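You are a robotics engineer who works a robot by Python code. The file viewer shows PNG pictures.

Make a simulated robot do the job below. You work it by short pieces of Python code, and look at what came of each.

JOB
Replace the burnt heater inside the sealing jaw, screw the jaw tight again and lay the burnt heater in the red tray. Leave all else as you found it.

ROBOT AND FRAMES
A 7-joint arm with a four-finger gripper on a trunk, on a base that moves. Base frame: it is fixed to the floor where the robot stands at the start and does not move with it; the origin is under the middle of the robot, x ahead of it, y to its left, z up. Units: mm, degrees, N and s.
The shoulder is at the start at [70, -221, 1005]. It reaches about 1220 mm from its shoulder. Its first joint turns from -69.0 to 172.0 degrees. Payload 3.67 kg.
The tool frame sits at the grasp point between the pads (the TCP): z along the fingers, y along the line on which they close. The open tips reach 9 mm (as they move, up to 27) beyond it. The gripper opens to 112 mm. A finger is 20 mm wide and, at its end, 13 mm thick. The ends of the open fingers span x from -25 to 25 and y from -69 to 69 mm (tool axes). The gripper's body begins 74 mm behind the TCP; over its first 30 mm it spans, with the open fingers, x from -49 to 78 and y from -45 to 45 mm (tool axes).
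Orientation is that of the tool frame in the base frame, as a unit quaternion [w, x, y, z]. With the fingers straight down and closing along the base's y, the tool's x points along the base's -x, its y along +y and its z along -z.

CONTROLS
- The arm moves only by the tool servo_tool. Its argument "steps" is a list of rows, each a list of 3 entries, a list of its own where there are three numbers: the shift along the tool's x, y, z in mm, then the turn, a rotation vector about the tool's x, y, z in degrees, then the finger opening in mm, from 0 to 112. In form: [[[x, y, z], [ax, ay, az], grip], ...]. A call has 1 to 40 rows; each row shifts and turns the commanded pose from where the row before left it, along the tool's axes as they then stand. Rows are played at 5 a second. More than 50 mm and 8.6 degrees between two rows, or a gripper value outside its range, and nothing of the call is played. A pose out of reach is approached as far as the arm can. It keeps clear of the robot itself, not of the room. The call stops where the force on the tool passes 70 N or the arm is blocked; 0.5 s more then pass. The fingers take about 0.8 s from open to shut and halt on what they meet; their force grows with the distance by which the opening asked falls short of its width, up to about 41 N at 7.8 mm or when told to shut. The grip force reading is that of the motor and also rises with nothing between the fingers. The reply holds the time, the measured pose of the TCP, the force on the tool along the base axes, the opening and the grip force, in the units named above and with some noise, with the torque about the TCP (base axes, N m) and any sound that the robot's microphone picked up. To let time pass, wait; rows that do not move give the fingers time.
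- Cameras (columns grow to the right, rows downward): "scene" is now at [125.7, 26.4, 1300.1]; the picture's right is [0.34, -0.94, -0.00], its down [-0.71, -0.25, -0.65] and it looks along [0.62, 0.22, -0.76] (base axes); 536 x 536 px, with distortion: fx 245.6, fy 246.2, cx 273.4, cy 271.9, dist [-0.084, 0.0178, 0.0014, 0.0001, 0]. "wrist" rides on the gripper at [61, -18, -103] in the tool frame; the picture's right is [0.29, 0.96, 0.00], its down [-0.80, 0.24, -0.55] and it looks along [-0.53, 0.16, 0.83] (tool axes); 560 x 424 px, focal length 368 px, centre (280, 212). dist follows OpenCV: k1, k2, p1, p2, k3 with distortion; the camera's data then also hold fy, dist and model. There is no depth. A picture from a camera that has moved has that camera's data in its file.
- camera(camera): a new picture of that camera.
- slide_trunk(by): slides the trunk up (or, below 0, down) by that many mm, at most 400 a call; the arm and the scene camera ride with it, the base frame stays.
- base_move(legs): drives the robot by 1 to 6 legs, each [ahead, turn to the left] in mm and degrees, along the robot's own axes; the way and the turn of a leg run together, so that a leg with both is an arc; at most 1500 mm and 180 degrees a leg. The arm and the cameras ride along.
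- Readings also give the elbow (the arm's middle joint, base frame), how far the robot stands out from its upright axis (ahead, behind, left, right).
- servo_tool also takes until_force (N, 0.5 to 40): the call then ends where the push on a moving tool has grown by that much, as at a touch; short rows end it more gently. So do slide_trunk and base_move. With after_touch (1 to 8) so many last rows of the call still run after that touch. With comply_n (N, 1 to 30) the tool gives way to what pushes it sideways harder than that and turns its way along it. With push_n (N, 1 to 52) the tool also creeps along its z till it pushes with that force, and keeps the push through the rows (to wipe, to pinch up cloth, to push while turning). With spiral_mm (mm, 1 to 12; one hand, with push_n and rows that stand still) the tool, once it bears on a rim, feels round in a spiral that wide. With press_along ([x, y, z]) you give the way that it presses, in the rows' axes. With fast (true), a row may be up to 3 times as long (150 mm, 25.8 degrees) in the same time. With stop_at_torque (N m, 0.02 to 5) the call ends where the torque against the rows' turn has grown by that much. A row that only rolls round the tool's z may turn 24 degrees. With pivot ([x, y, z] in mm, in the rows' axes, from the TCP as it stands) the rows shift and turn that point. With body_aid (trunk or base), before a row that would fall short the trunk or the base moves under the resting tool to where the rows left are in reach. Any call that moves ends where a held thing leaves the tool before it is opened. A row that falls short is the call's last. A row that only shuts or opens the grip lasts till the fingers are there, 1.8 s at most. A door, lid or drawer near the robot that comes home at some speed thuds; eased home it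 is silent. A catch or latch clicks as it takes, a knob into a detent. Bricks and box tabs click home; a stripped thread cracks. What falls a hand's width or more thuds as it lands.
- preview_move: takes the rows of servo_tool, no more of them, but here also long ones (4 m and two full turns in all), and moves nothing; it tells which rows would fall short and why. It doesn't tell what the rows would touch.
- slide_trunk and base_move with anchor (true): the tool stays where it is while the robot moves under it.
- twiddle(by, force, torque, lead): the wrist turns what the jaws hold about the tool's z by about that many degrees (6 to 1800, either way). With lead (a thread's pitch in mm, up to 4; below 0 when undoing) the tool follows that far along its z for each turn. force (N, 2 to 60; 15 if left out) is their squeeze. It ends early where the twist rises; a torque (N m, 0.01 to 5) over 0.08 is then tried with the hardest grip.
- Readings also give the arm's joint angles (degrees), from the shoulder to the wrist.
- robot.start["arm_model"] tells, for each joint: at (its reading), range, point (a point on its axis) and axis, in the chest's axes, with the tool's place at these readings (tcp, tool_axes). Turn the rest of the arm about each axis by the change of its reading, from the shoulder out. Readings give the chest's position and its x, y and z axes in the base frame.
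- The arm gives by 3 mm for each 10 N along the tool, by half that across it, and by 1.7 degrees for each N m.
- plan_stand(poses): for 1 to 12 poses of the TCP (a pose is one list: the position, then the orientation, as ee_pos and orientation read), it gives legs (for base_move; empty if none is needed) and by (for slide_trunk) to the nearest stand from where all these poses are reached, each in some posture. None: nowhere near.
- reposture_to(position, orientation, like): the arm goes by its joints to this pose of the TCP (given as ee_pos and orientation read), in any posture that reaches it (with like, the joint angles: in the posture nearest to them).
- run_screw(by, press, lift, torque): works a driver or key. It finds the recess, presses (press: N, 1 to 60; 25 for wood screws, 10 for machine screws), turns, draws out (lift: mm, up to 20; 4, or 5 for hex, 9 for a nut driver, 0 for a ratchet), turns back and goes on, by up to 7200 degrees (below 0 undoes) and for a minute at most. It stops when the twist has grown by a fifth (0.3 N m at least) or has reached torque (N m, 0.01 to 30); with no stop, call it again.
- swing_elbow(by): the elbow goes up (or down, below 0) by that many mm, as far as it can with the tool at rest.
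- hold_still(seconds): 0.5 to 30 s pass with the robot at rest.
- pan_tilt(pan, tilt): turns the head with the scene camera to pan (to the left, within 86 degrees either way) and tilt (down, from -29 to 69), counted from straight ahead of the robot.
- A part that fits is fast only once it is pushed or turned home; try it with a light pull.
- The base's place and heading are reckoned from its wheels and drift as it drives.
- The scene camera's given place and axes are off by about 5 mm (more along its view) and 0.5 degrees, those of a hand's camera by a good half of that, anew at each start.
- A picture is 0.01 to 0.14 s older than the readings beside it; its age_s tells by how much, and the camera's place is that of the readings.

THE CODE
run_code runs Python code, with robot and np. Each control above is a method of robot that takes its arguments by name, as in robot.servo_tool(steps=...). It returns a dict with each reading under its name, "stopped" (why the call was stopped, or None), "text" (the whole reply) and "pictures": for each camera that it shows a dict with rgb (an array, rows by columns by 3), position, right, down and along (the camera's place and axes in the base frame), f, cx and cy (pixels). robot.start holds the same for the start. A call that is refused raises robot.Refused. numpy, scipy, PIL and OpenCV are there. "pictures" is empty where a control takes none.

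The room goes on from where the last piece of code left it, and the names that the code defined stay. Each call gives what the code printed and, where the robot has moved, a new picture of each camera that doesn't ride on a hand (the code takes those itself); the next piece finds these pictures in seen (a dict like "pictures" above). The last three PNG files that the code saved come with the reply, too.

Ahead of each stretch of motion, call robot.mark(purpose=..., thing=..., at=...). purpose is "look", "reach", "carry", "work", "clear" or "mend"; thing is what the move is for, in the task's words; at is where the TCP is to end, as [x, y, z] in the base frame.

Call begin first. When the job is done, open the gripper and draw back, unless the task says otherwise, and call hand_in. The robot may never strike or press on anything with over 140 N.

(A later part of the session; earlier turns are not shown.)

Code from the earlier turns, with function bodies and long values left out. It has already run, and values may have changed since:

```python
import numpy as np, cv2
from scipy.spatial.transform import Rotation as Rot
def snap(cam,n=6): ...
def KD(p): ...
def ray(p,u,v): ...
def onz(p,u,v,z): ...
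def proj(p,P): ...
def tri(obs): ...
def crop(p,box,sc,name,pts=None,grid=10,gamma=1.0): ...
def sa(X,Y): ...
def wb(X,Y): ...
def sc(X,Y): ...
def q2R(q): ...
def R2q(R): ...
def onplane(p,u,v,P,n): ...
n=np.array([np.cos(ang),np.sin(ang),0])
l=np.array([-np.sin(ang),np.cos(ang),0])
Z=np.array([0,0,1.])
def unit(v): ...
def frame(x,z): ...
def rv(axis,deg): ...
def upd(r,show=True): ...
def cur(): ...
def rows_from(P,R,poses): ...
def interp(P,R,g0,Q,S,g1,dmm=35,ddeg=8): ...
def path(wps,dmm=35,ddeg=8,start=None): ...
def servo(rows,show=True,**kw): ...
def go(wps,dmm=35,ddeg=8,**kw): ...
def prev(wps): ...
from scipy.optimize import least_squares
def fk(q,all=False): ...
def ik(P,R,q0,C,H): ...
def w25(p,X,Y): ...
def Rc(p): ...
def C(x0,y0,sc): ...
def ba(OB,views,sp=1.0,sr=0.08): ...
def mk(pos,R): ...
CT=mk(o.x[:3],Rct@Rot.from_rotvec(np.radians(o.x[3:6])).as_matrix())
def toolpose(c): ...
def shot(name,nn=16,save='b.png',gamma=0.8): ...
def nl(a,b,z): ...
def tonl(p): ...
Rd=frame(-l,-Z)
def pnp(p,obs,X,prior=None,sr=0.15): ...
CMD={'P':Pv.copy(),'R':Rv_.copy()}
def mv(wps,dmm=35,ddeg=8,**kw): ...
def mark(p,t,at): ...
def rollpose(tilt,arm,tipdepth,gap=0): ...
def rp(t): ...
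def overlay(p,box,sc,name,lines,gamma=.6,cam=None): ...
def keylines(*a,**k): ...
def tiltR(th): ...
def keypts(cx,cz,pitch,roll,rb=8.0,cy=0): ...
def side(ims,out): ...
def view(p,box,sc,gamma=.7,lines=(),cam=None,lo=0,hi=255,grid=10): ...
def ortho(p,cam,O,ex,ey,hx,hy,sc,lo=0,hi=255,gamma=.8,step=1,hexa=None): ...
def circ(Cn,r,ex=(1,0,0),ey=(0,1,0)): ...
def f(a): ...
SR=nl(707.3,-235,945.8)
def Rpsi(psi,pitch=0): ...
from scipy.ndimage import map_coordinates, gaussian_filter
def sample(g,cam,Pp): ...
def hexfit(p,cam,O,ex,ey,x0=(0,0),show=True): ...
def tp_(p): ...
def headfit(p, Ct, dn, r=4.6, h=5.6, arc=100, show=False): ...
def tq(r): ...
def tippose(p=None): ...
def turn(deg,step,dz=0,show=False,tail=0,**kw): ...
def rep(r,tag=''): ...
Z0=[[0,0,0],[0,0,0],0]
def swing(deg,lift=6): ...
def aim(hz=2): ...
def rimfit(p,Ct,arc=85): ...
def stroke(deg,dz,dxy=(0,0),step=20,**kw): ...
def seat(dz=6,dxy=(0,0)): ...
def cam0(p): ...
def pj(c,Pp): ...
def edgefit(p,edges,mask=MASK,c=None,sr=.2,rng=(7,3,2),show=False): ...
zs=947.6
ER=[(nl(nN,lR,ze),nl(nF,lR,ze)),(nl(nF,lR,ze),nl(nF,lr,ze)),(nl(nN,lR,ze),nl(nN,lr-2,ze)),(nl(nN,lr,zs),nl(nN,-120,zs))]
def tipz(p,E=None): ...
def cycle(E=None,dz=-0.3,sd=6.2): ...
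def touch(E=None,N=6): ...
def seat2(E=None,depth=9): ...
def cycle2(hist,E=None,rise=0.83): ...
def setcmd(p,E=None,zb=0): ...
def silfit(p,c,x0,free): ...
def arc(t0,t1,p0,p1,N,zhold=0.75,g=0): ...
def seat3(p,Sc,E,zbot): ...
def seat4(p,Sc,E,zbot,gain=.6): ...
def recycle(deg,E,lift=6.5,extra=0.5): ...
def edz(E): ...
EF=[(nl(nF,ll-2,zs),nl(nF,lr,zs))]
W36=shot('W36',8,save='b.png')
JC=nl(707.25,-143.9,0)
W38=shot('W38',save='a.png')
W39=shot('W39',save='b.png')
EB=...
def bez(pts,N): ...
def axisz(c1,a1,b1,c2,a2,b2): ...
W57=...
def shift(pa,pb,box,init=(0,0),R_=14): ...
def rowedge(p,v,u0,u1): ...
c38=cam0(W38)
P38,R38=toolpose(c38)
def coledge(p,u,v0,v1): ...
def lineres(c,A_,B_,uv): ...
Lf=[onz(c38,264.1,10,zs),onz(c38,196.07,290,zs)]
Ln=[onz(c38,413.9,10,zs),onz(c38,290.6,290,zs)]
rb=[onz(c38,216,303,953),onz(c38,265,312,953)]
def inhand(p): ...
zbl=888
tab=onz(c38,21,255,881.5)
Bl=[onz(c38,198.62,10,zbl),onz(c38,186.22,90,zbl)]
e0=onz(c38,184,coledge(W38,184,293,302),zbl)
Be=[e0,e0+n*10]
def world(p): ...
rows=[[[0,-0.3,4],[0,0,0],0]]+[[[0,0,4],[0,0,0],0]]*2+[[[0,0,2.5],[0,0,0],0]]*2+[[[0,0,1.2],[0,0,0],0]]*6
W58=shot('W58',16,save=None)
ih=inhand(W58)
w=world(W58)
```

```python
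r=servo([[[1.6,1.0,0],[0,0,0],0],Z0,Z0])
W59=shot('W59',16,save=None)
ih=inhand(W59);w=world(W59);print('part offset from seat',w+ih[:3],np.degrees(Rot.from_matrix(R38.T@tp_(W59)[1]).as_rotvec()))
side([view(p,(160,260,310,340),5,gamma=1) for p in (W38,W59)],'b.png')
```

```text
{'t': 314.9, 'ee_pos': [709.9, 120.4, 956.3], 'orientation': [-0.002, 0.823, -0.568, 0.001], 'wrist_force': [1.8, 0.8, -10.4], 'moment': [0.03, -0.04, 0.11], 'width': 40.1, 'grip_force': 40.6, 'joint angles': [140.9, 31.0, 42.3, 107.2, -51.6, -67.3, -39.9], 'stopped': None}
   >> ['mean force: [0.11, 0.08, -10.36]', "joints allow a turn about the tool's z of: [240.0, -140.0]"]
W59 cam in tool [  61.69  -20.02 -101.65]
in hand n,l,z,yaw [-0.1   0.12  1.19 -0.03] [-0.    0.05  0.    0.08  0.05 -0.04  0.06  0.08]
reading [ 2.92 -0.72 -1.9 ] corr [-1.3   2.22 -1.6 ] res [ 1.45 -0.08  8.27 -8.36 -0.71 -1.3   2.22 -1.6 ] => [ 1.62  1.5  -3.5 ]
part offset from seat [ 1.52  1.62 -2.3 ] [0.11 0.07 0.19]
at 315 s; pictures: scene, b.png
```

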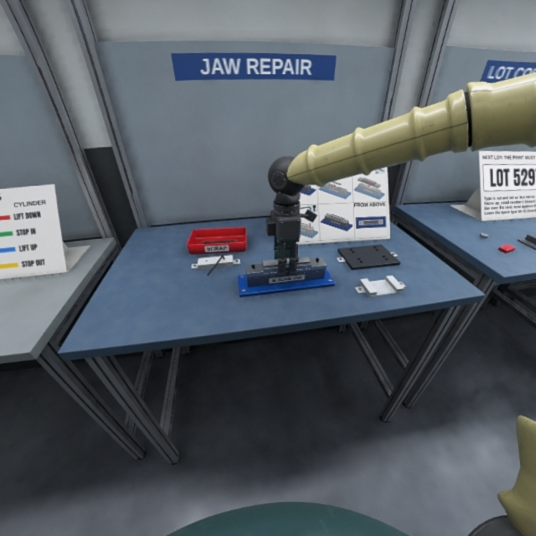

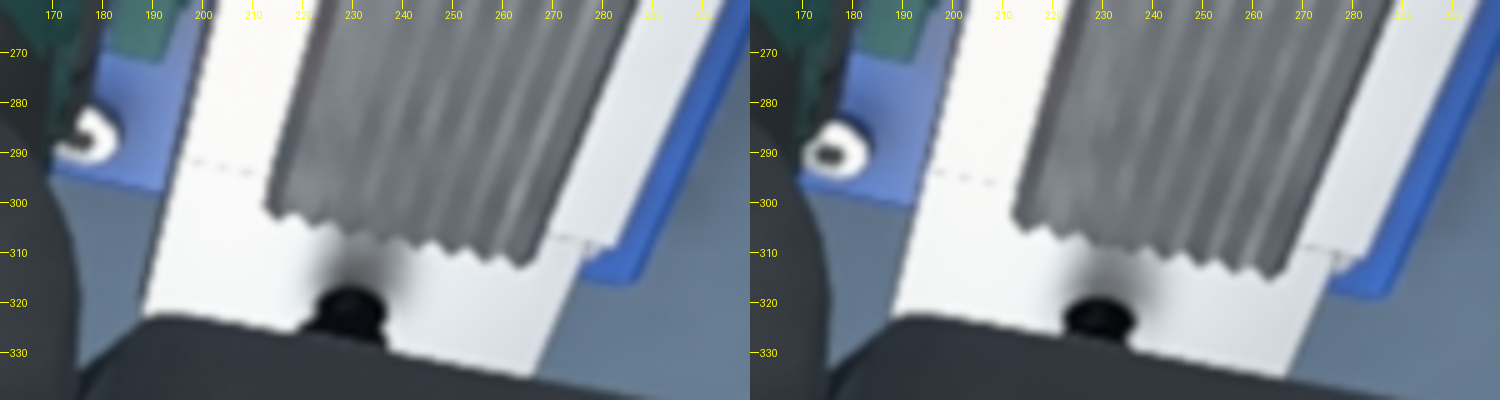

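```python
def blueedge(p,v,u0,u1):
    a=p['rgb'].astype(float)[v-1:v+2].mean(0);g=a[:,0]+a[:,1];gr=np.abs(g[2:]-g[:-2]);i=u0+gr[u0-1:u1-1].argmax();a,b,c=gr[i-2],gr[i-1],gr[i];return i+.5*(a-c)/(a-2*b+c)
print([ (v,round(blueedge(W38,v,u-3,u+4),2)) for v,u in [(10,424),(100,382),(280,300),(305,289)]])
Bn=[onz(c38,blueedge(W38,10,421,428),10,zbl),onz(c38,blueedge(W38,305,287,294),305,zbl)]
Bf=[onz(c38,blueedge(W38,10,195,202),10,zbl),onz(c38,blueedge(W38,90,183,190),90,zbl)]
def world2(p,d0):
    c=dict(c38)
    def cam(x):
        k=dict(c);Rz=rv(Z,x[3]);k['position']=P38+Rz@(c['position']-P38)+x[0]*n+x[1]*l+x[2]*Z
        for a in('right','down','along'):k[a]=Rz@c[a]
        return k
    k=cam(np.r_[d0,0]);u=proj(k,tab)[0];s=shift(W38,p,(5,240,38,271),init=np.round(u-[21,255]),R_=4)[0]
    obs=[]
    for L,vs in((Bf,(10,50,90)),(Bn,(10,60,100,280,305))):
        for v in vs:
            a,b=proj(k,L);u_=int(round(a[0]+(b[0]-a[0])*(v-a[1])/(b[1]-a[1])));obs.append((L,(blueedge(p,v,u_-2,u_+3),v)))
    q=proj(k,e0)[0];obs.append((Be,(int(q[0]),coledge(p,int(q[0]),int(q[1])-3,int(q[1])+5))))
    f=lambda x:np.r_[(proj(cam(x),tab)[0]-([21,255]+s))/.3,[lineres(cam(x),L[0],L[1],e)/.3 for L,e in obs],(x[2]-d0[2])/.3]
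    o=least_squares(f,np.r_[d0,0]);print('world',o.x,'res',o.fun);return o.x
world2(W38,[0,0,0]);world2(W58,[1.2,1.7,-1.2]);w=world2(W59,[0,0,-1.2]);print(w+ih)
```

```text
[(10, np.float64(426.46)), (100, np.float64(385.42)), (280, np.float64(298.06)), (305, np.float64(292.23))]
world [ 0.01  0.05 -0.01 -0.01] res [ 0.19  0.02 -0.08  0.41 -0.1   0.04 -0.12 -0.26  0.39 -0.07  0.05 -0.04]
world [ 1.09  0.66 -1.23 -0.14] res [ 0.54 -0.04  0.46  0.05  0.12 -0.02 -0.26 -0.5   0.09  0.61  0.03 -0.09]
world [ 0.28 -1.13 -1.24 -0.15] res [ 0.53 -0.15 -0.3   0.83  0.06  0.06 -0.3  -0.35  0.16  0.35 -0.09 -0.13]
[ 0.18 -1.01 -0.05 -0.18]
at 315 s; pictures: none, as the robot has not moved
```

```python
r=servo([[[-0.5,0.15,0.3],[0,0,-0.15],0],[[0,0,1.5],[0,0,0],0],[[0,0,1.0],[0,0,0],0],Z0,Z0])
W60=shot('W60',16,save=None)
ih=inhand(W60);w=world2(W60,[0,-.3,-ih[2]]);print('part offset from seat',w+ih,np.degrees(Rot.from_matrix(R38.T@tp_(W60)[1]).as_rotvec()))
side([view(p,(160,260,310,340),5,gamma=1) for p in (W38,W60)],'b.png')
```

```text
{'t': 316.0, 'ee_pos': [709.5, 120.9, 956.3], 'orientation': [-0.001, 0.825, -0.565, 0.0], 'wrist_force': [2.4, 0.7, -3.8], 'moment': [-0.41, -0.05, 0.03], 'width': 40.1, 'grip_force': 41.5, 'joint angles': [140.8, 31.0, 42.4, 107.1, -51.5, -67.3, -40.1], 'stopped': None}
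   >> ['mean force: [1.32, 0.99, -3.08]', "joints allow a turn about the tool's z of: [240.0, -140.0]"]
W60 cam in tool [  61.58  -20.44 -102.94]
in hand n,l,z,yaw [-0.08  0.15  1.16 -0.04] [ 0.07 -0.08 -0.08  0.15  0.04  0.01  0.01  0.01]
world [-0.19 -0.68 -1.29  0.12] res [ 0.89 -0.3   0.26  0.19  0.33 -0.18 -0.2  -0.43  0.66  0.23 -0.22 -0.44]
part offset from seat [-0.27 -0.53 -0.13  0.08] [-0.05  0.09 -0.05]
at 316 s; pictures: scene, b.png
```

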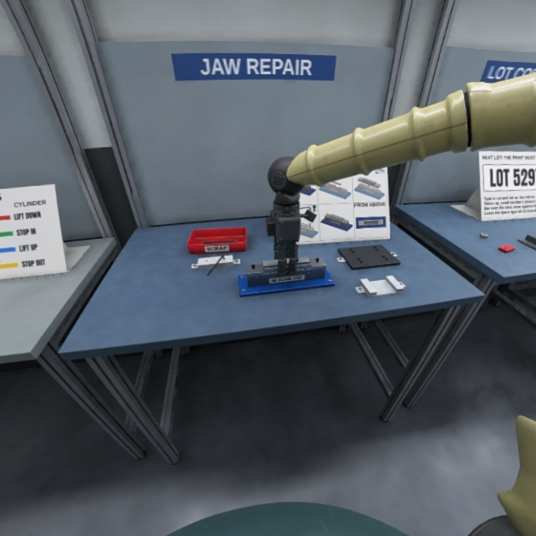

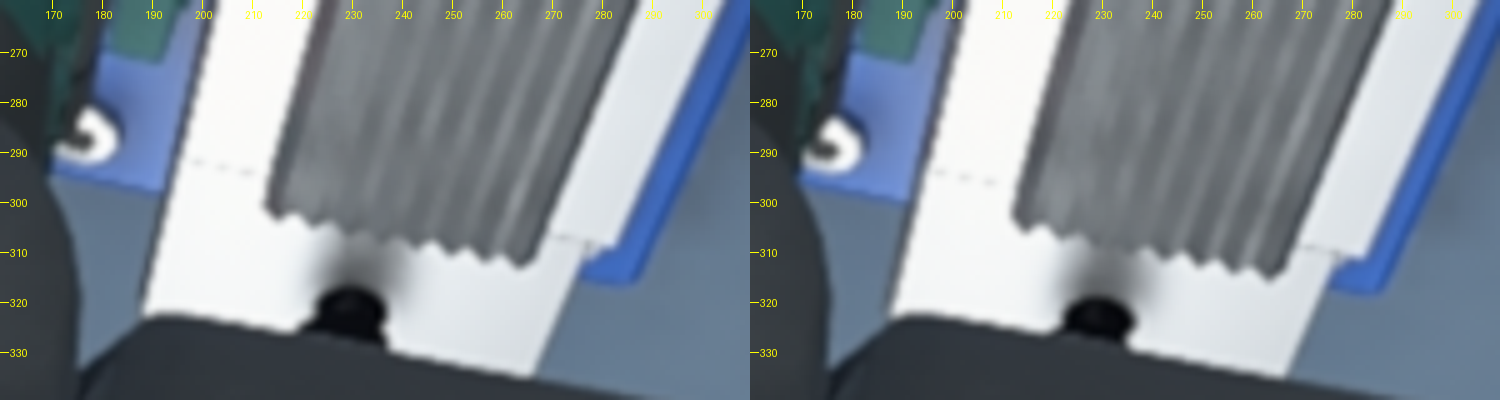

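```python
setcmd(W60)
P0=CMD['P'].copy()
mark('clear','upper half of the sealing jaw',P0+Z*30)
r=mv([(P0-Z*.6,Rd,56)],show=False)
W61=shot('W61',8,save=None)
HOLE=nl(836.5,27,898.5)
Rk=Rpsi(-60,7)
Ph=HOLE+Z*16.5-Rk@np.array([22,0,9.5])+Z*24
print(tonl(Ph))
mark('reach','hex key',Ph-Z*24)
pts=bez([P0,P0+Z*70,Ph*[1,1,0]+Z*1015,Ph],13)
w=[]
for i,p in enumerate(pts):
    u=np.clip((i-1)/10,0,1);w.append((p,Rpsi(-60*u,7*u),56 if i<3 else 30))
print(np.round([tonl(p) for p in pts]))
r=mv(w,dmm=40)
W62=shot('W62',16,save='a.png')
S62=snap('scene',16)
side([view(S62,(185,240,250,285),12,gamma=.8),view(S62,(235,240,345,300),9,gamma=.7)],'b.png')
```

```text
W61 cam in tool [  63.38  -17.31 -103.08]
[816.59  38.5  945.75]
[[ 709. -142.  967.]
 [ 711. -137.  977.]
 [ 717. -128.  988.]
 [ 727. -112.  996.]
 [ 739.  -91. 1002.]
 [ 754.  -66. 1005.]
 [ 770.  -39. 1003.]
 [ 785.  -14.  997.]
 [ 798.    8.  988.]
 [ 807.   23.  977.]
 [ 813.   33.  966.]
 [ 816.   37.  955.]
 [ 817.   38.  946.]]
{'t': 321.2, 'ee_pos': [745.2, 329.8, 939.9], 'orientation': [0.006, 0.995, -0.081, 0.066], 'wrist_force': [0.9, 0.0, -0.2], 'moment': [0.02, 0.02, -0.01], 'width': 29.7, 'grip_force': 0.0, 'joint angles': [125.6, 13.8, 56.2, 86.6, -60.0, -72.1, -90.9], 'stopped': None}
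   >> ["joints allow a turn about the tool's z of: [230.0, -80.0]"]
W62 cam in tool [  62.02  -18.54 -103.43]
at 321 s; pictures: scene, a.png, b.png
```

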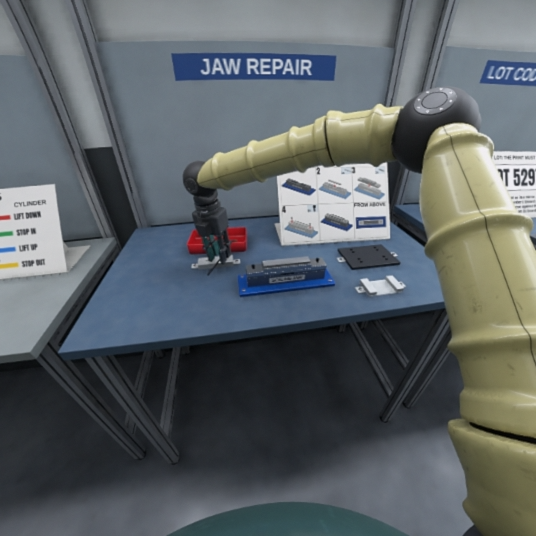

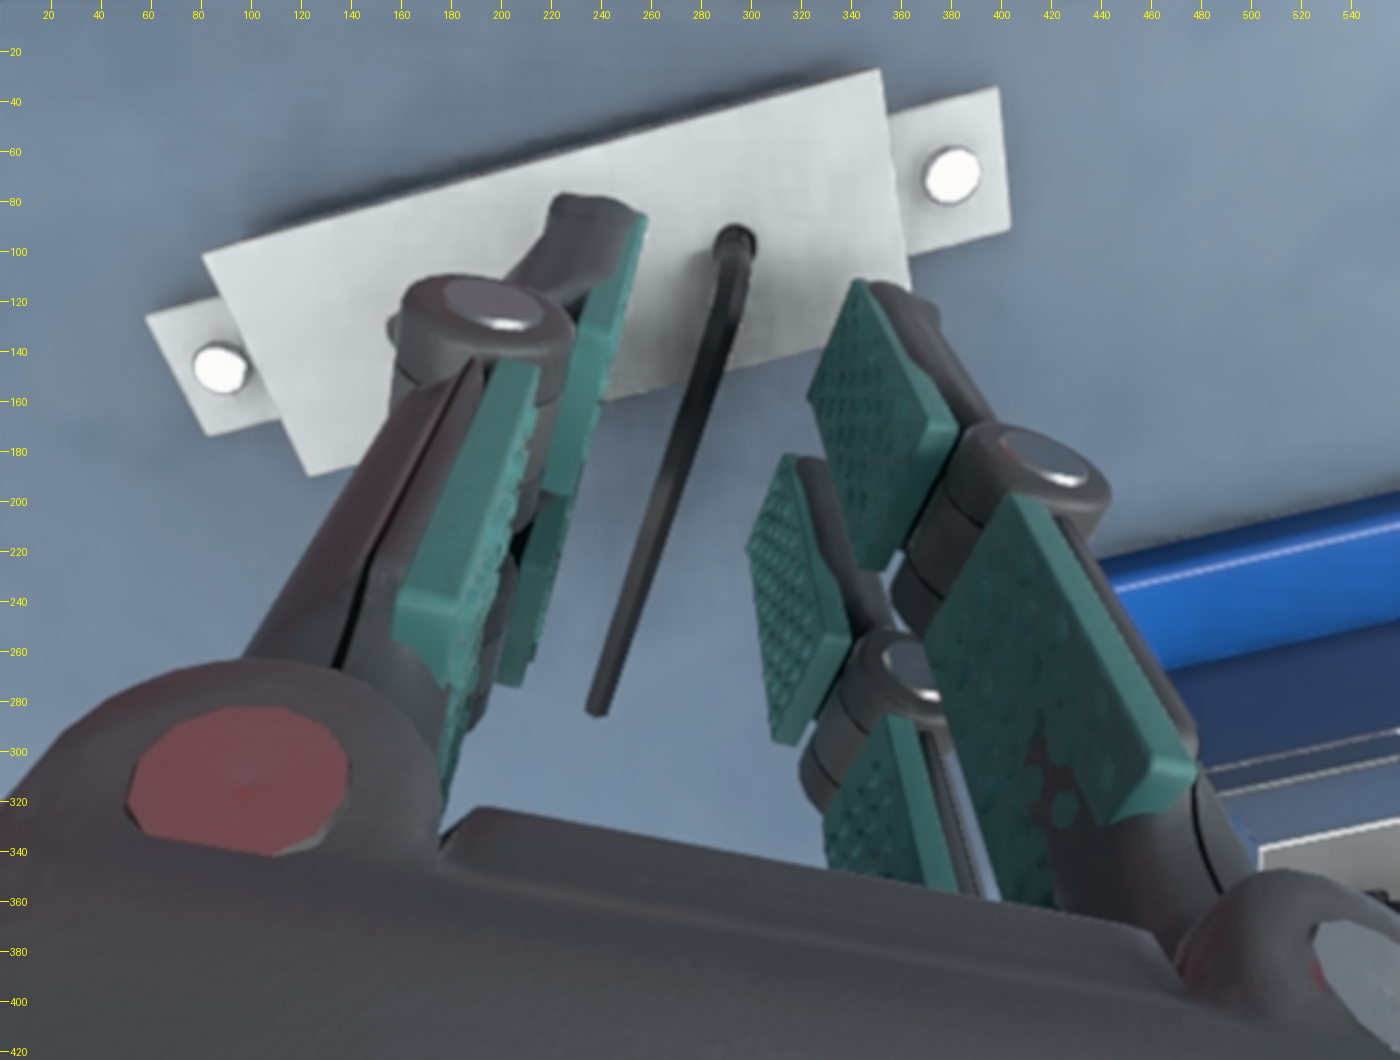

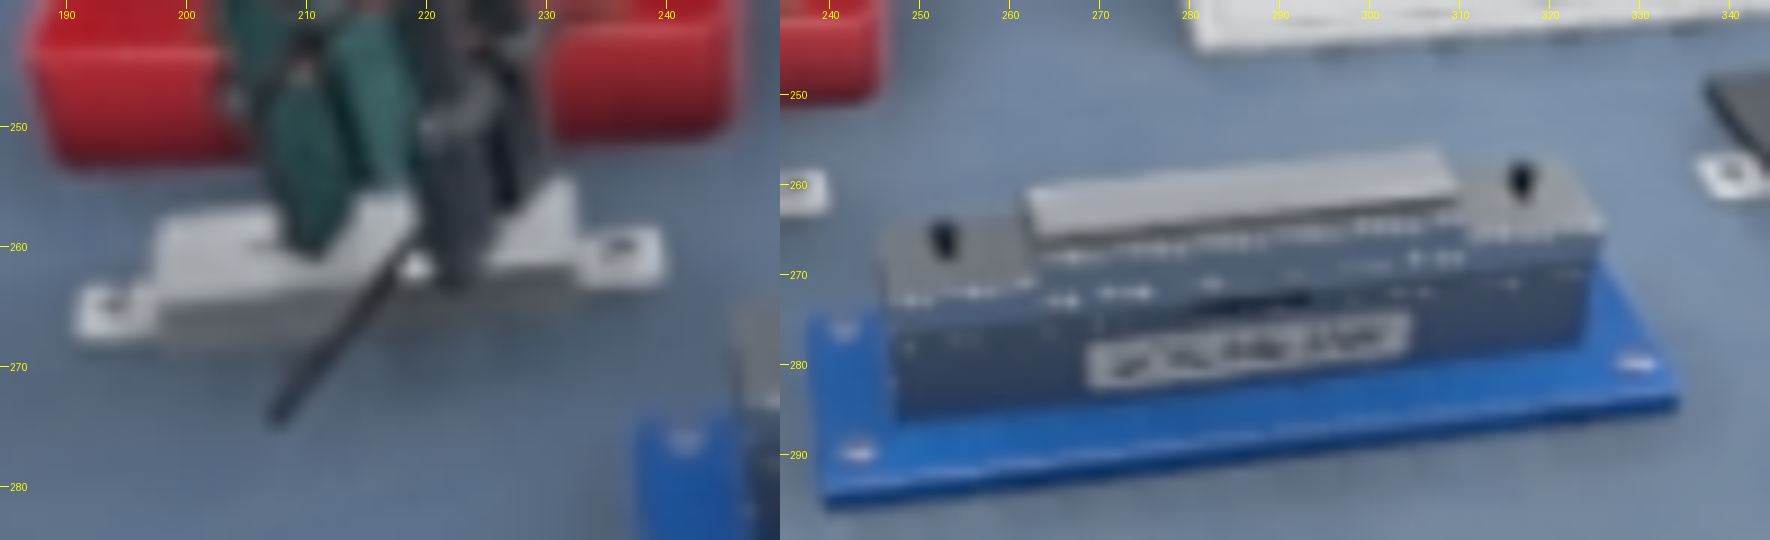

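```python
c62=cam0(W62);c36=cam0(W36)
print('hole',tonl(onz(c62,293.5,97.5,898.5)), 'corners',[tonl(onz(c62,*u,898.5)) for u in [(80.5,101),(351.5,27),(123,189.5)]])
print('corners36',[tonl(onz(c36,*u,898.5)) for u in [(62.5,97),(373,17.5),(115,191)]])
print('tri corners',[ (tonl(a),b) for a,b in [tri([(c62,80.5,101),(c36,62.5,97)]),tri([(c62,351.5,27),(c36,373,17.5)])]])
print('tip tri',[ (tonl(a),b) for a,b in [tri([(c62,238,283),(S62,207.3,275)])]])
print(tonl(toolpose(c62)[0]), np.degrees(Rot.from_matrix(Rpsi(-60).T@toolpose(c62)[1]).as_rotvec()))
side([view(W62,(265,80,315,150),12,gamma=.5),view(W62,(220,250,260,300),12,gamma=.6),view(W36,(275,80,325,150),12,gamma=.5)],'a.png')
```

```text
hole [836.6   27.71 898.5 ] corners [array([856.07, 110.44, 898.5 ]), array([856.36,   0.75, 898.5 ]), array([816.48, 110.41, 898.5 ])]
corners36 [array([856.89, 110.29, 898.5 ]), array([856.74,   0.46, 898.5 ]), array([817.13, 110.38, 898.5 ])]
tri corners [(array([856.05, 112.71, 894.34]), [0.27, 0.27]), (array([856.13,  -0.24, 894.44]), [0.12, 0.12])]
tip tri [(array([754.76,  75.21, 900.62]), [0.24, 0.24])]
[815.25  40.34 942.66] [-0.36  7.46  0.11]
at 321 s; pictures: a.png
```

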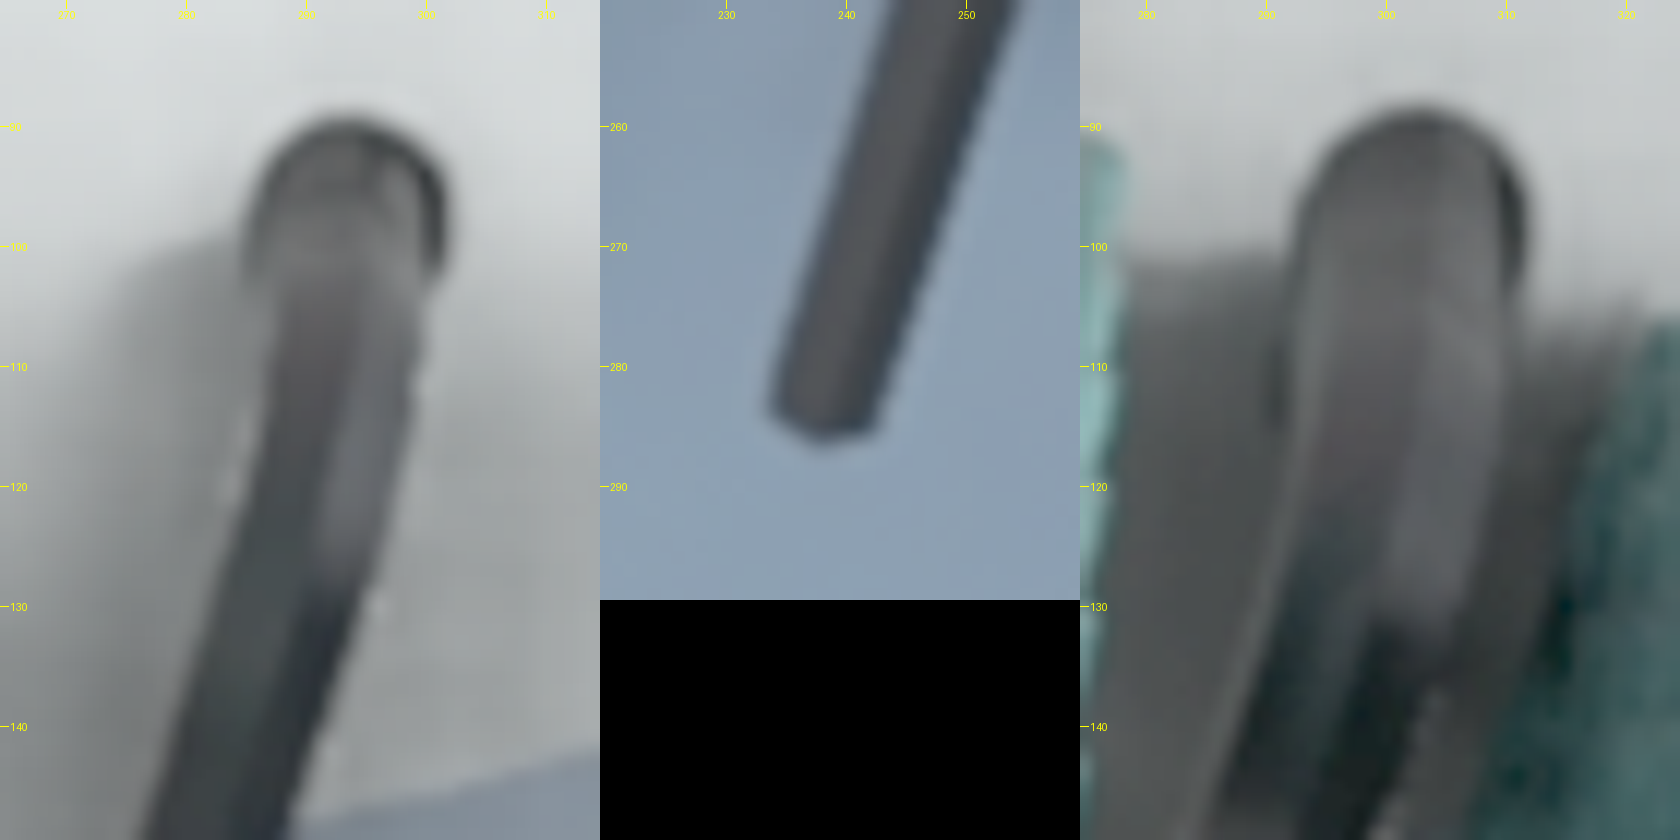

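```python
def keyr(x,rb=8.):
    r=keypts(0,0,x[3],x[4],rb=rb);return r@rv([0,0,1],x[5]).T+x[:3]
def sil(rings,cam,vs):
    uv=proj(cam,rings.reshape(-1,3)).reshape(len(rings),6,2);out=[]
    A=np.r_[uv[:-1].reshape(-1,2),uv.reshape(-1,2)];B=np.r_[uv[1:].reshape(-1,2),np.roll(uv,1,1).reshape(-1,2)]
    for v in vs:
        m=(A[:,1]-v)*(B[:,1]-v)<0;u=A[m,0]+(B[m,0]-A[m,0])*(v-A[m,1])/(B[m,1]-A[m,1]);out.append((u.min(),u.max()) if m.any() else (0,0))
    return np.array(out),uv[0,:,1].max()
def darkedges(p,v,uc,hw=13):
    g=np.log(p['rgb'].astype(float)[v-1:v+2].mean((0,2))+60);u0=int(uc);gr=g[2:]-g[:-2];out=[]
    for s,a,b in((-1,u0-hw,u0),(1,u0,u0+hw)):
        q=s*gr;i=a+q[a-1:b-1].argmax();A,B,C_=q[i-2],q[i-1],q[i];out.append(i+.5*(A-C_)/(A-2*B+C_))
    return out
vs=list(range(105,281,5));obs=np.array([darkedges(W62,v,np.interp(v,[105,120,150,283],[293,290,282,238])) for v in vs])
P62,R62=toolpose(c62);ht=R62.T@(onz(c62,293.5,97.5,898.5)-P62);print('hole in tool',ht)
def f(x):
    r=keyr(x);s,vm=sil(r,CT,vs);a,b=r[-2].mean(0),r[-1].mean(0);q=a+(b-a)*(ht[2]-a[2])/(b[2]-a[2])
    return np.r_[(s.mean(1)-obs.mean(1))/.3,(np.diff(s)[:,0]-np.diff(obs)[:,0]+x[6])/.5,(vm-286.5)/.3,(q[:2]-ht[:2]-[-.6,0])/.3]
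for cz in (27,29,31,33):
    o=least_squares(lambda x:np.r_[f(x),(x[2]-cz)/.1],[20,0,cz,-3,0,0,0]);print(o.x,round(o.cost,1),'tip',tonl(P62+R62@keyr(o.x)[-1].mean(0)),'long',tonl(P62+R62@keyr(o.x)[0].mean(0)))
o=least_squares(f,[20,0,30,-3,0,0,0]);print('free',o.x,round(o.cost,1),'tip',tonl(P62+R62@keyr(o.x)[-1].mean(0)),'long',tonl(P62+R62@keyr(o.x)[0].mean(0)));kx=o.x
def kl_(x):
    r=keyr(x); return [r[:,i] for i in range(6)]+[np.r_[r[0],r[0][:1]],np.r_[r[-1],r[-1][:1]]]
side([view(W62,(220,70,320,300),5,gamma=.6,lines=kl_(kx))],'a.png')
```

```text
hole in tool [18.86 -0.06 47.01]
[17.09 -0.59 27.02 -3.85  2.8  -0.25 -0.37] 15.8 tip [837.88  25.63 885.68] long [754.46  75.54 899.94]
[17.62 -0.33 29.01 -2.35  1.7  -0.06 -0.39] 13.1 tip [838.    25.97 883.59] long [754.78  75.41 900.42]
[18.09 -0.06 31.01 -0.86  0.29  0.14 -0.43] 11.2 tip [838.15  26.5  881.51] long [755.1   75.28 900.88]
[18.4   0.2  33.01  0.59 -1.46  0.32 -0.49] 9.7 tip [838.3   27.26 879.47] long [755.34  75.18 901.25]
free [18.61  0.65 36.38  2.91 -4.75  0.62 -0.58] 8.4 tip [838.44  28.85 876.11] long [755.6   75.08 901.67]
at 321 s; pictures: a.png
```

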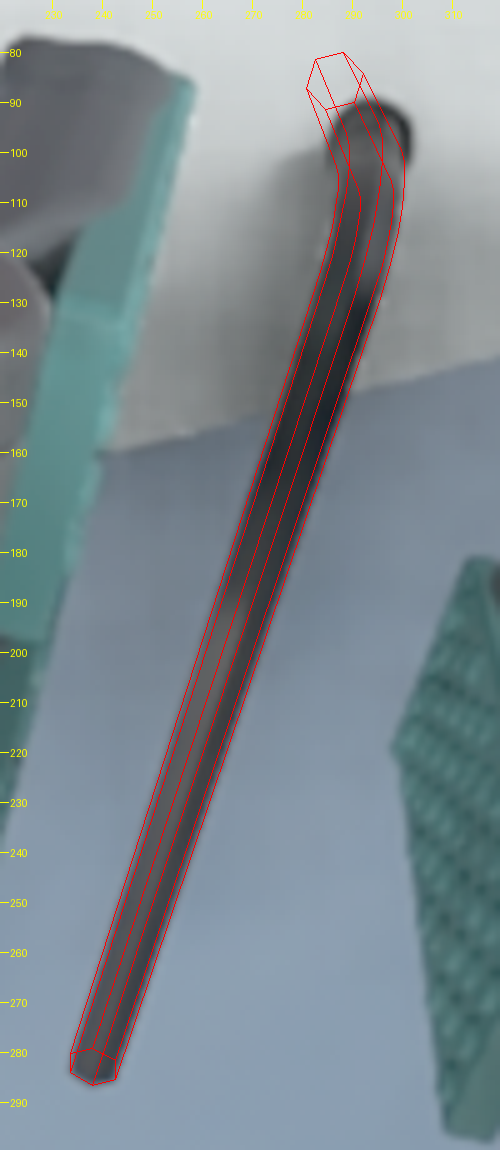

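```python
r=servo([[[-2.4,0,6],[0,0.3,0],22],[[-1,0,5.5],[0,0.3,0],16],[[0,0,3.3],[0,0,0],14]])
W63=shot('W63',16,save=None)
c63=cam0(W63);P63,R63=toolpose(c63);print(R62.T@(P63-P62),np.degrees(Rot.from_matrix(Rpsi(-60).T@R63).as_rotvec()))
side([view(W63,(40,0,440,340),3,gamma=.7,grid=20),view(W63,(220,80,330,330),4,gamma=.6,lines=kl_(np.array([21.5,0,16,0,0,0])))],'a.png')
```

```text
{'t': 323.1, 'ee_pos': [745.4, 329.2, 925.0], 'orientation': [0.004, 0.994, -0.08, 0.069], 'wrist_force': [-0.6, -0.7, 0.3], 'moment': [0.0, 0.04, -0.02], 'width': 12.6, 'grip_force': 0.0, 'joint angles': [125.3, 13.7, 55.4, 87.6, -60.8, -70.5, -90.1], 'stopped': None}
   >> ["joints allow a turn about the tool's z of: [230.0, -80.0]"]
W63 cam in tool [  62.15  -18.04 -102.76]
[-1.23  0.68 15.72] [-0.01  7.99  0.14]
at 323 s; pictures: scene, a.png
```

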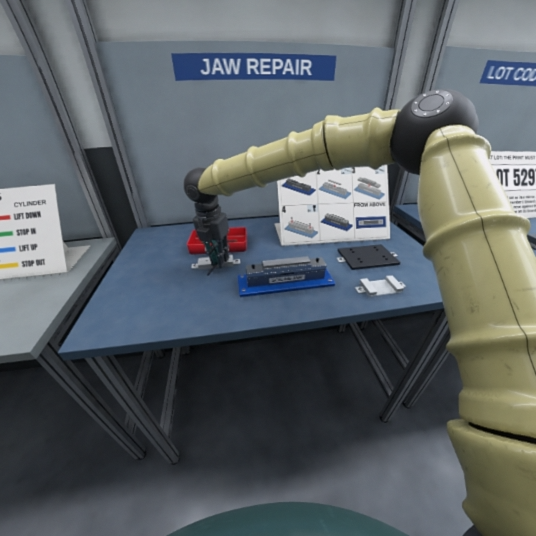

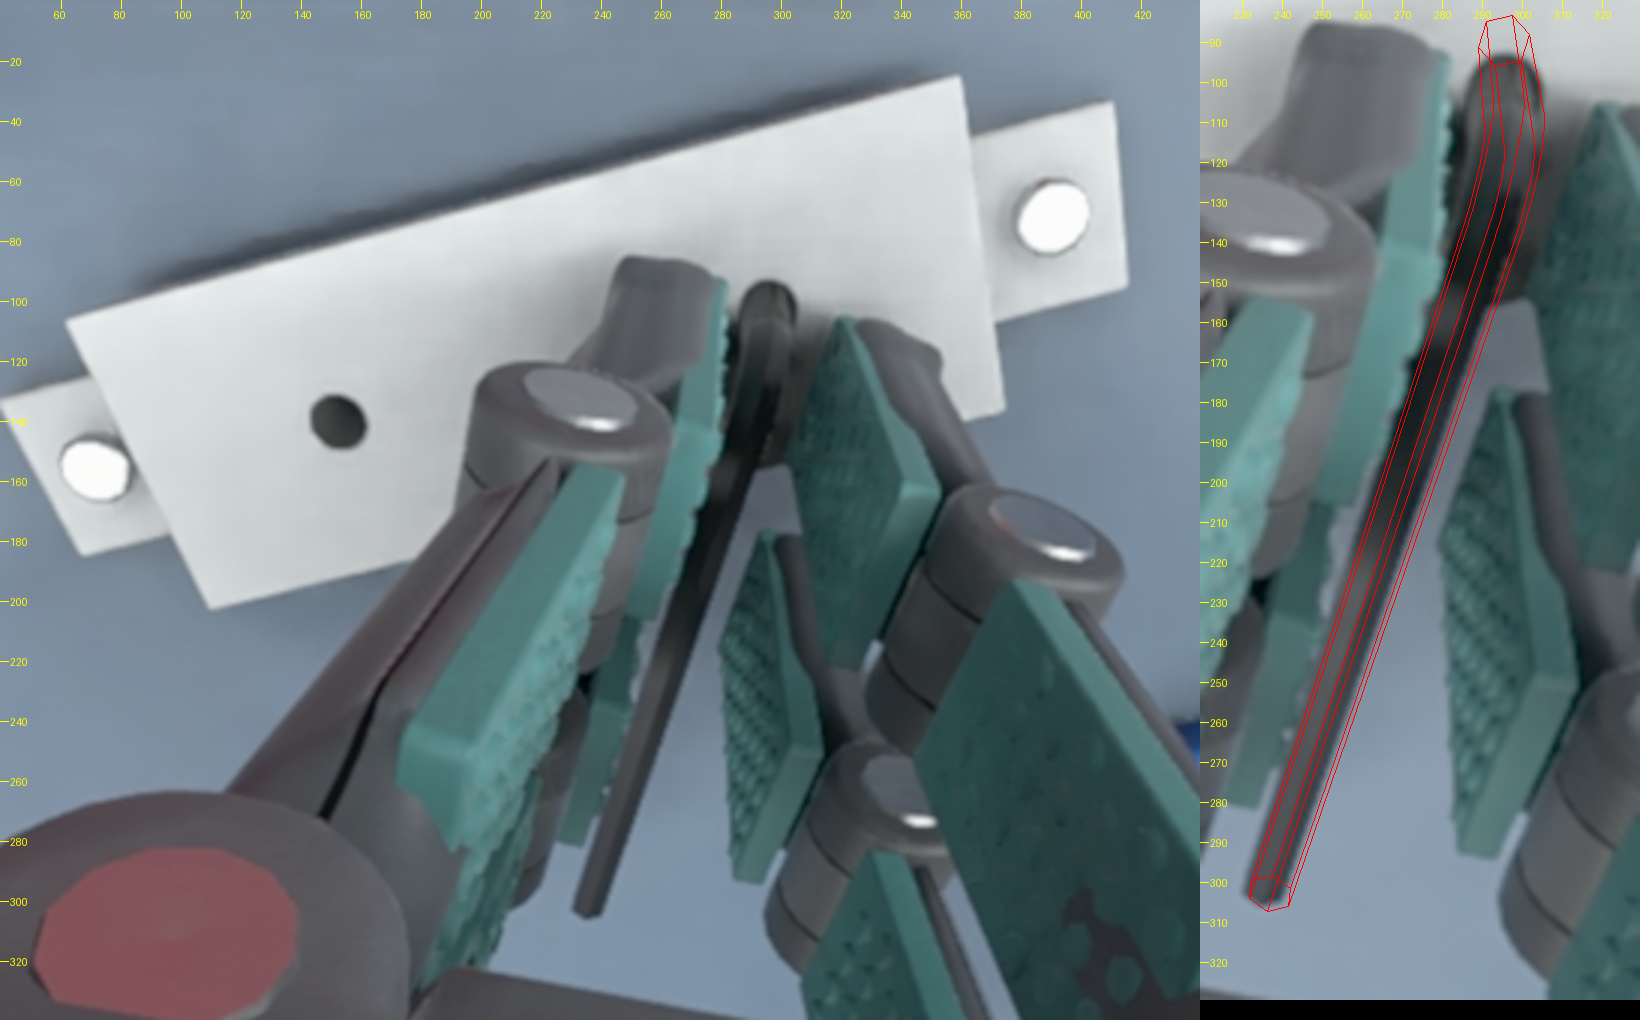

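```python
r=servo([[[0,-0.5,0],[0,0.4,0],0],[[0,0,0],[0,0,0],0]])
W64=shot('W64',12,save=None)
TIP=np.array([21.2,0,49.0]);PV=[float(x) for x in TIP]
if 4.5<r['width']<6.2:
    setcmd(W64);P0,R0=CMD['P'].copy(),CMD['R'].copy()
    t0=P0+R0@TIP;t1=t0-R0[:,2]*22
    Re=Rpsi(-95);te=SR+Z*11-Re[:,0]*10
    mark('carry','hex key',te-Re@TIP)
    w=[(P0-R0[:,2]*d,R0,0) for d in (5,12,22)]
    pts=bez([t1,t1+Z*70,nl(720,-170,1005),te+Z*18,te],15)
    for i,p in enumerate(pts):
        u=min(1,(i+1)/12);R=Rpsi(-60-35*u,8.3*(1-u));w.append((p-R@TIP,R,0))
    print(np.round([tonl(p) for p in pts]))
    r=mv(w,dmm=48)
    W65=shot('W65',20,save='a.png')
    side([view(W64,(220,70,330,330),4,gamma=.6,lines=kl_(np.array([21.2,0,16,0,0,0]))),view(W65,(220,70,330,330),4,gamma=.6,lines=kl_(np.array([21.2,0,16,0,0,0]))),view(W65,(270,35,330,125),11,gamma=.5)],'b.png')
```

```text
{'t': 323.6, 'ee_pos': [745.1, 330.8, 926.2], 'orientation': [0.003, 0.994, -0.082, 0.072], 'wrist_force': [-2.0, -1.0, -0.9], 'moment': [-0.04, 0.07, 0.0], 'width': 5.3, 'grip_force': 38.8, 'joint angles': [125.4, 13.5, 55.3, 87.8, -61.1, -70.2, -89.7], 'stopped': None}
   >> ["joints allow a turn about the tool's z of: [230.0, -80.0]"]
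W64 cam in tool [  61.3   -18.19 -102.45]
[[ 836.   27.  915.]
 [ 832.   20.  927.]
 [ 824.    7.  940.]
 [ 812.  -15.  953.]
 [ 796.  -43.  964.]
 [ 778.  -76.  973.]
 [ 759. -111.  979.]
 [ 741. -145.  981.]
 [ 726. -175.  980.]
 [ 714. -198.  977.]
 [ 706. -216.  973.]
 [ 701. -227.  968.]
 [ 699. -233.  964.]
 [ 698. -235.  960.]
 [ 697. -236.  957.]]
{'t': 327.4, 'ee_pos': [715.3, 19.4, 1002.9], 'orientation': [-0.001, 0.974, 0.228, 0.0], 'wrist_force': [0.4, 0.0, -0.8], 'moment': [-0.01, -0.02, -0.01], 'width': 5.3, 'grip_force': 39.6, 'joint angles': [135.5, 49.0, 57.6, 109.9, -62.0, -85.1, -133.7], 'stopped': None}
   >> ["joints allow a turn about the tool's z of: [360.0, -40.0]"]
W65 cam in tool [  61.61  -16.58 -104.34]
at 327 s; pictures: scene, a.png, b.png
```

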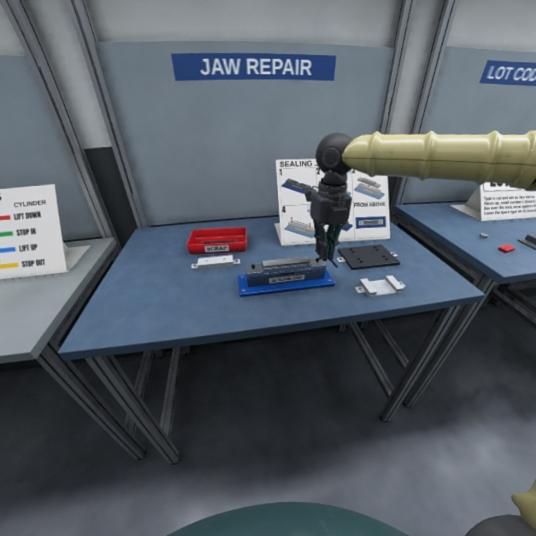

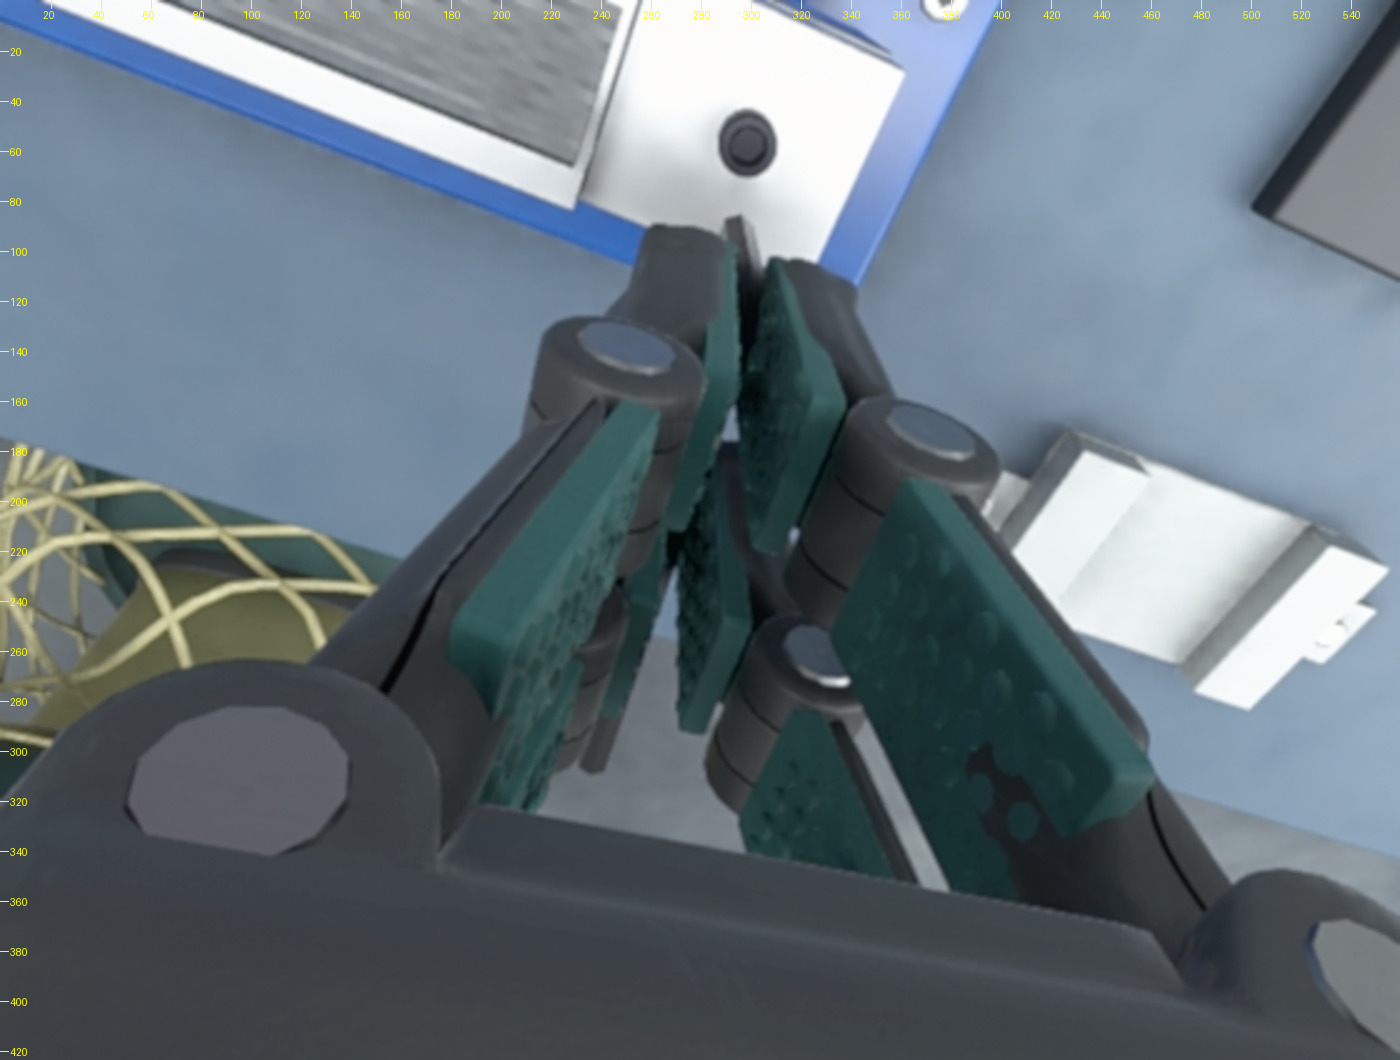

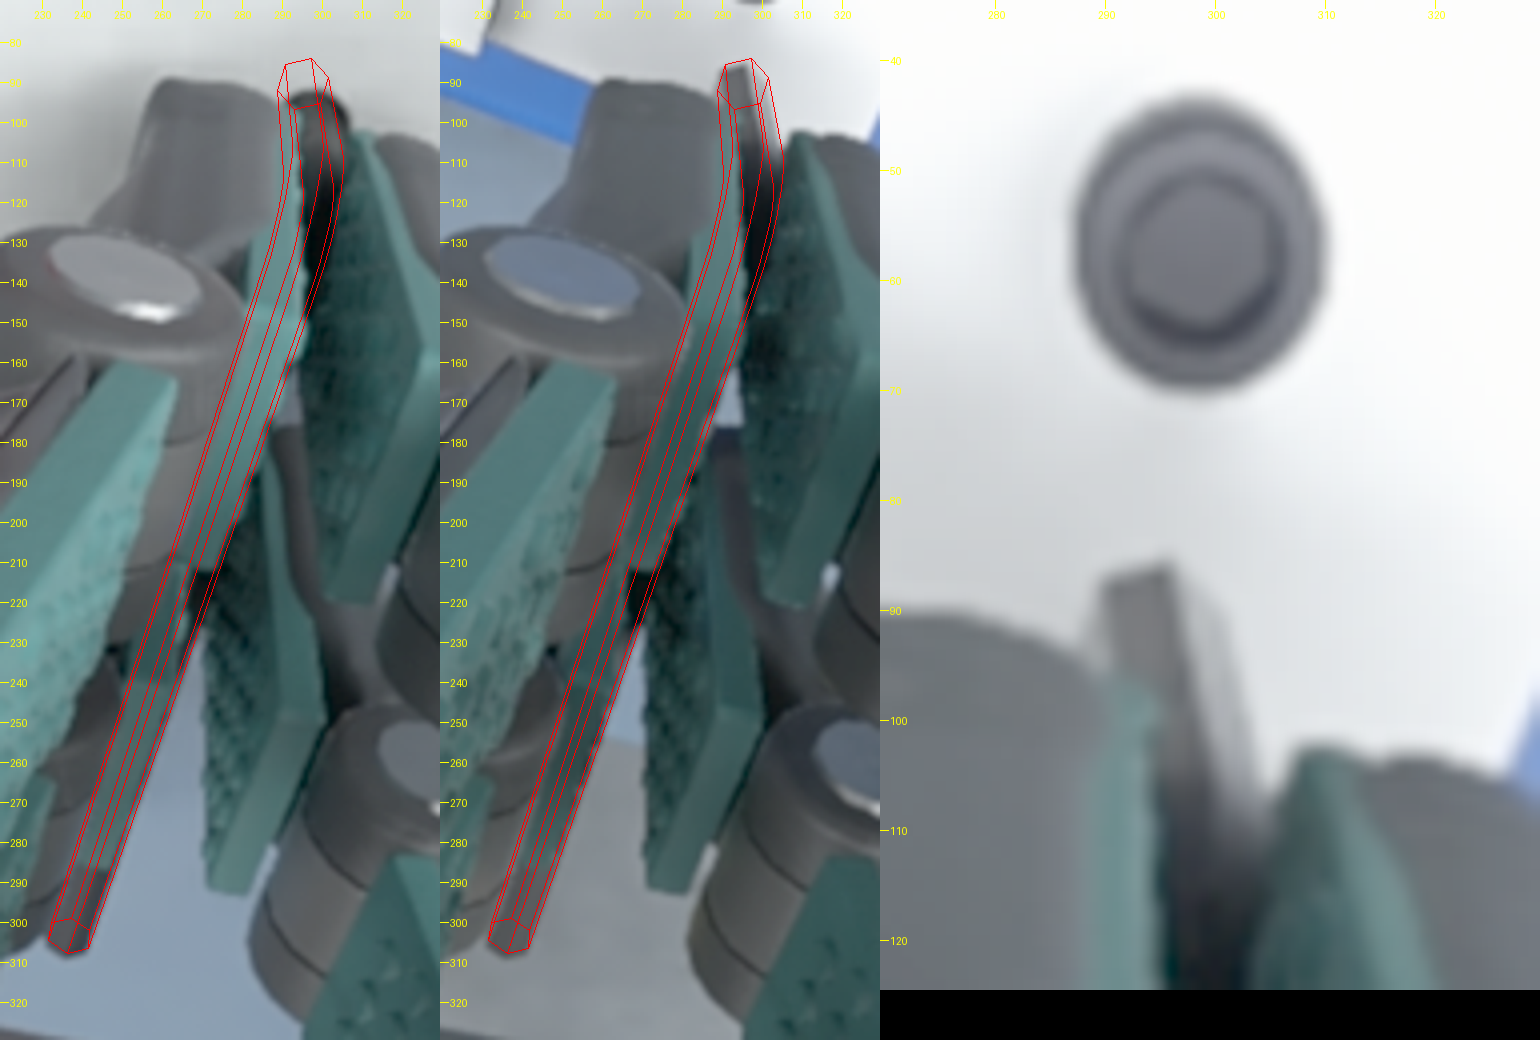

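```python
def fitkey(v0,v1,vmax,cz):
    def f(x):
        r=keyr(np.array([x[0],0,cz,x[1],x[2],0]));uv=proj(CT,r[-1]);return np.r_[uv[0]-v0,uv[5]-v1,proj(CT,r[0])[:,1].max()-vmax]
    o=least_squares(f,[21,0,0]);x=np.array([o.x[0],0,cz,o.x[1],o.x[2],0]);print('key',x,'res',o.fun,'tip',keyr(x)[-1].mean(0));return x
for cz in (14,17,15.5): kx=fitkey([295.8,85.6],[289.4,87],308.8,cz)
TIP=keyr(kx)[-1].mean(0);PV=[float(x) for x in TIP]
print([(tonl(a),tonl(b)) for a,b in ER])
c65=edgefit(W65,ER,show=True);P,R=toolpose(c65);print('tip',tonl(P+R@TIP),'reading',tonl(tp_(W65)[0]+R@TIP))
Sc=onz(c65,298.8,58.3,950);print('screw',tonl(Sc),'tool',R.T@(Sc-P))
side([ortho(W65,c65,Sc,R[:,1],-R[:,0],7,7,55,lo=15,hi=90,gamma=1),ortho(W65,c65,Sc-Z*4,R[:,1],-R[:,0],7,7,55,lo=15,hi=70,gamma=1)],'a.png')
side([view(W65,(290,0,380,50),14,gamma=.8,lines=[np.array(e) for e in ER+EB],cam=c65)],'b.png')
```

```text
key [20.16  0.   14.   -1.43 -1.05  0.  ] res [ 0.08 -0.1  -0.08  0.1  -0.  ] tip [20.99 -0.6  47.08]
key [20.64  0.   17.    0.72 -0.46  0.  ] res [ 0.01 -0.09 -0.01  0.09 -0.  ] tip [20.22 -0.26 50.1 ]
key [20.39  0.   15.5  -0.37 -0.75  0.  ] res [ 0.04 -0.1  -0.04  0.1  -0.  ] tip [20.6  -0.43 48.6 ]
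[(array([ 687.2, -255.1,  939.9]), array([ 727.3, -255.1,  939.9])), (array([ 727.3, -255.1,  939.9]), array([ 727.3, -210.4,  939.9])), (array([ 687.2, -255.1,  939.9]), array([ 687.2, -212.4,  939.9])), (array([ 687.2, -210.4,  947.6]), array([ 687.2, -120. ,  947.6]))]
edgefit [-0.1   1.33  1.65  0.03  0.01  0.01] 93 {0: (20, 0.0), 1: (15, -0.0), 2: (5, 0.01), 3: (53, -0.0)}
tip [ 697.26 -235.99  959.26] reading [ 696.86 -237.3   957.63]
screw [ 708.33 -233.88  950.  ] tool [31.8  -1.56 57.87]
at 327 s; pictures: a.png, b.png
```

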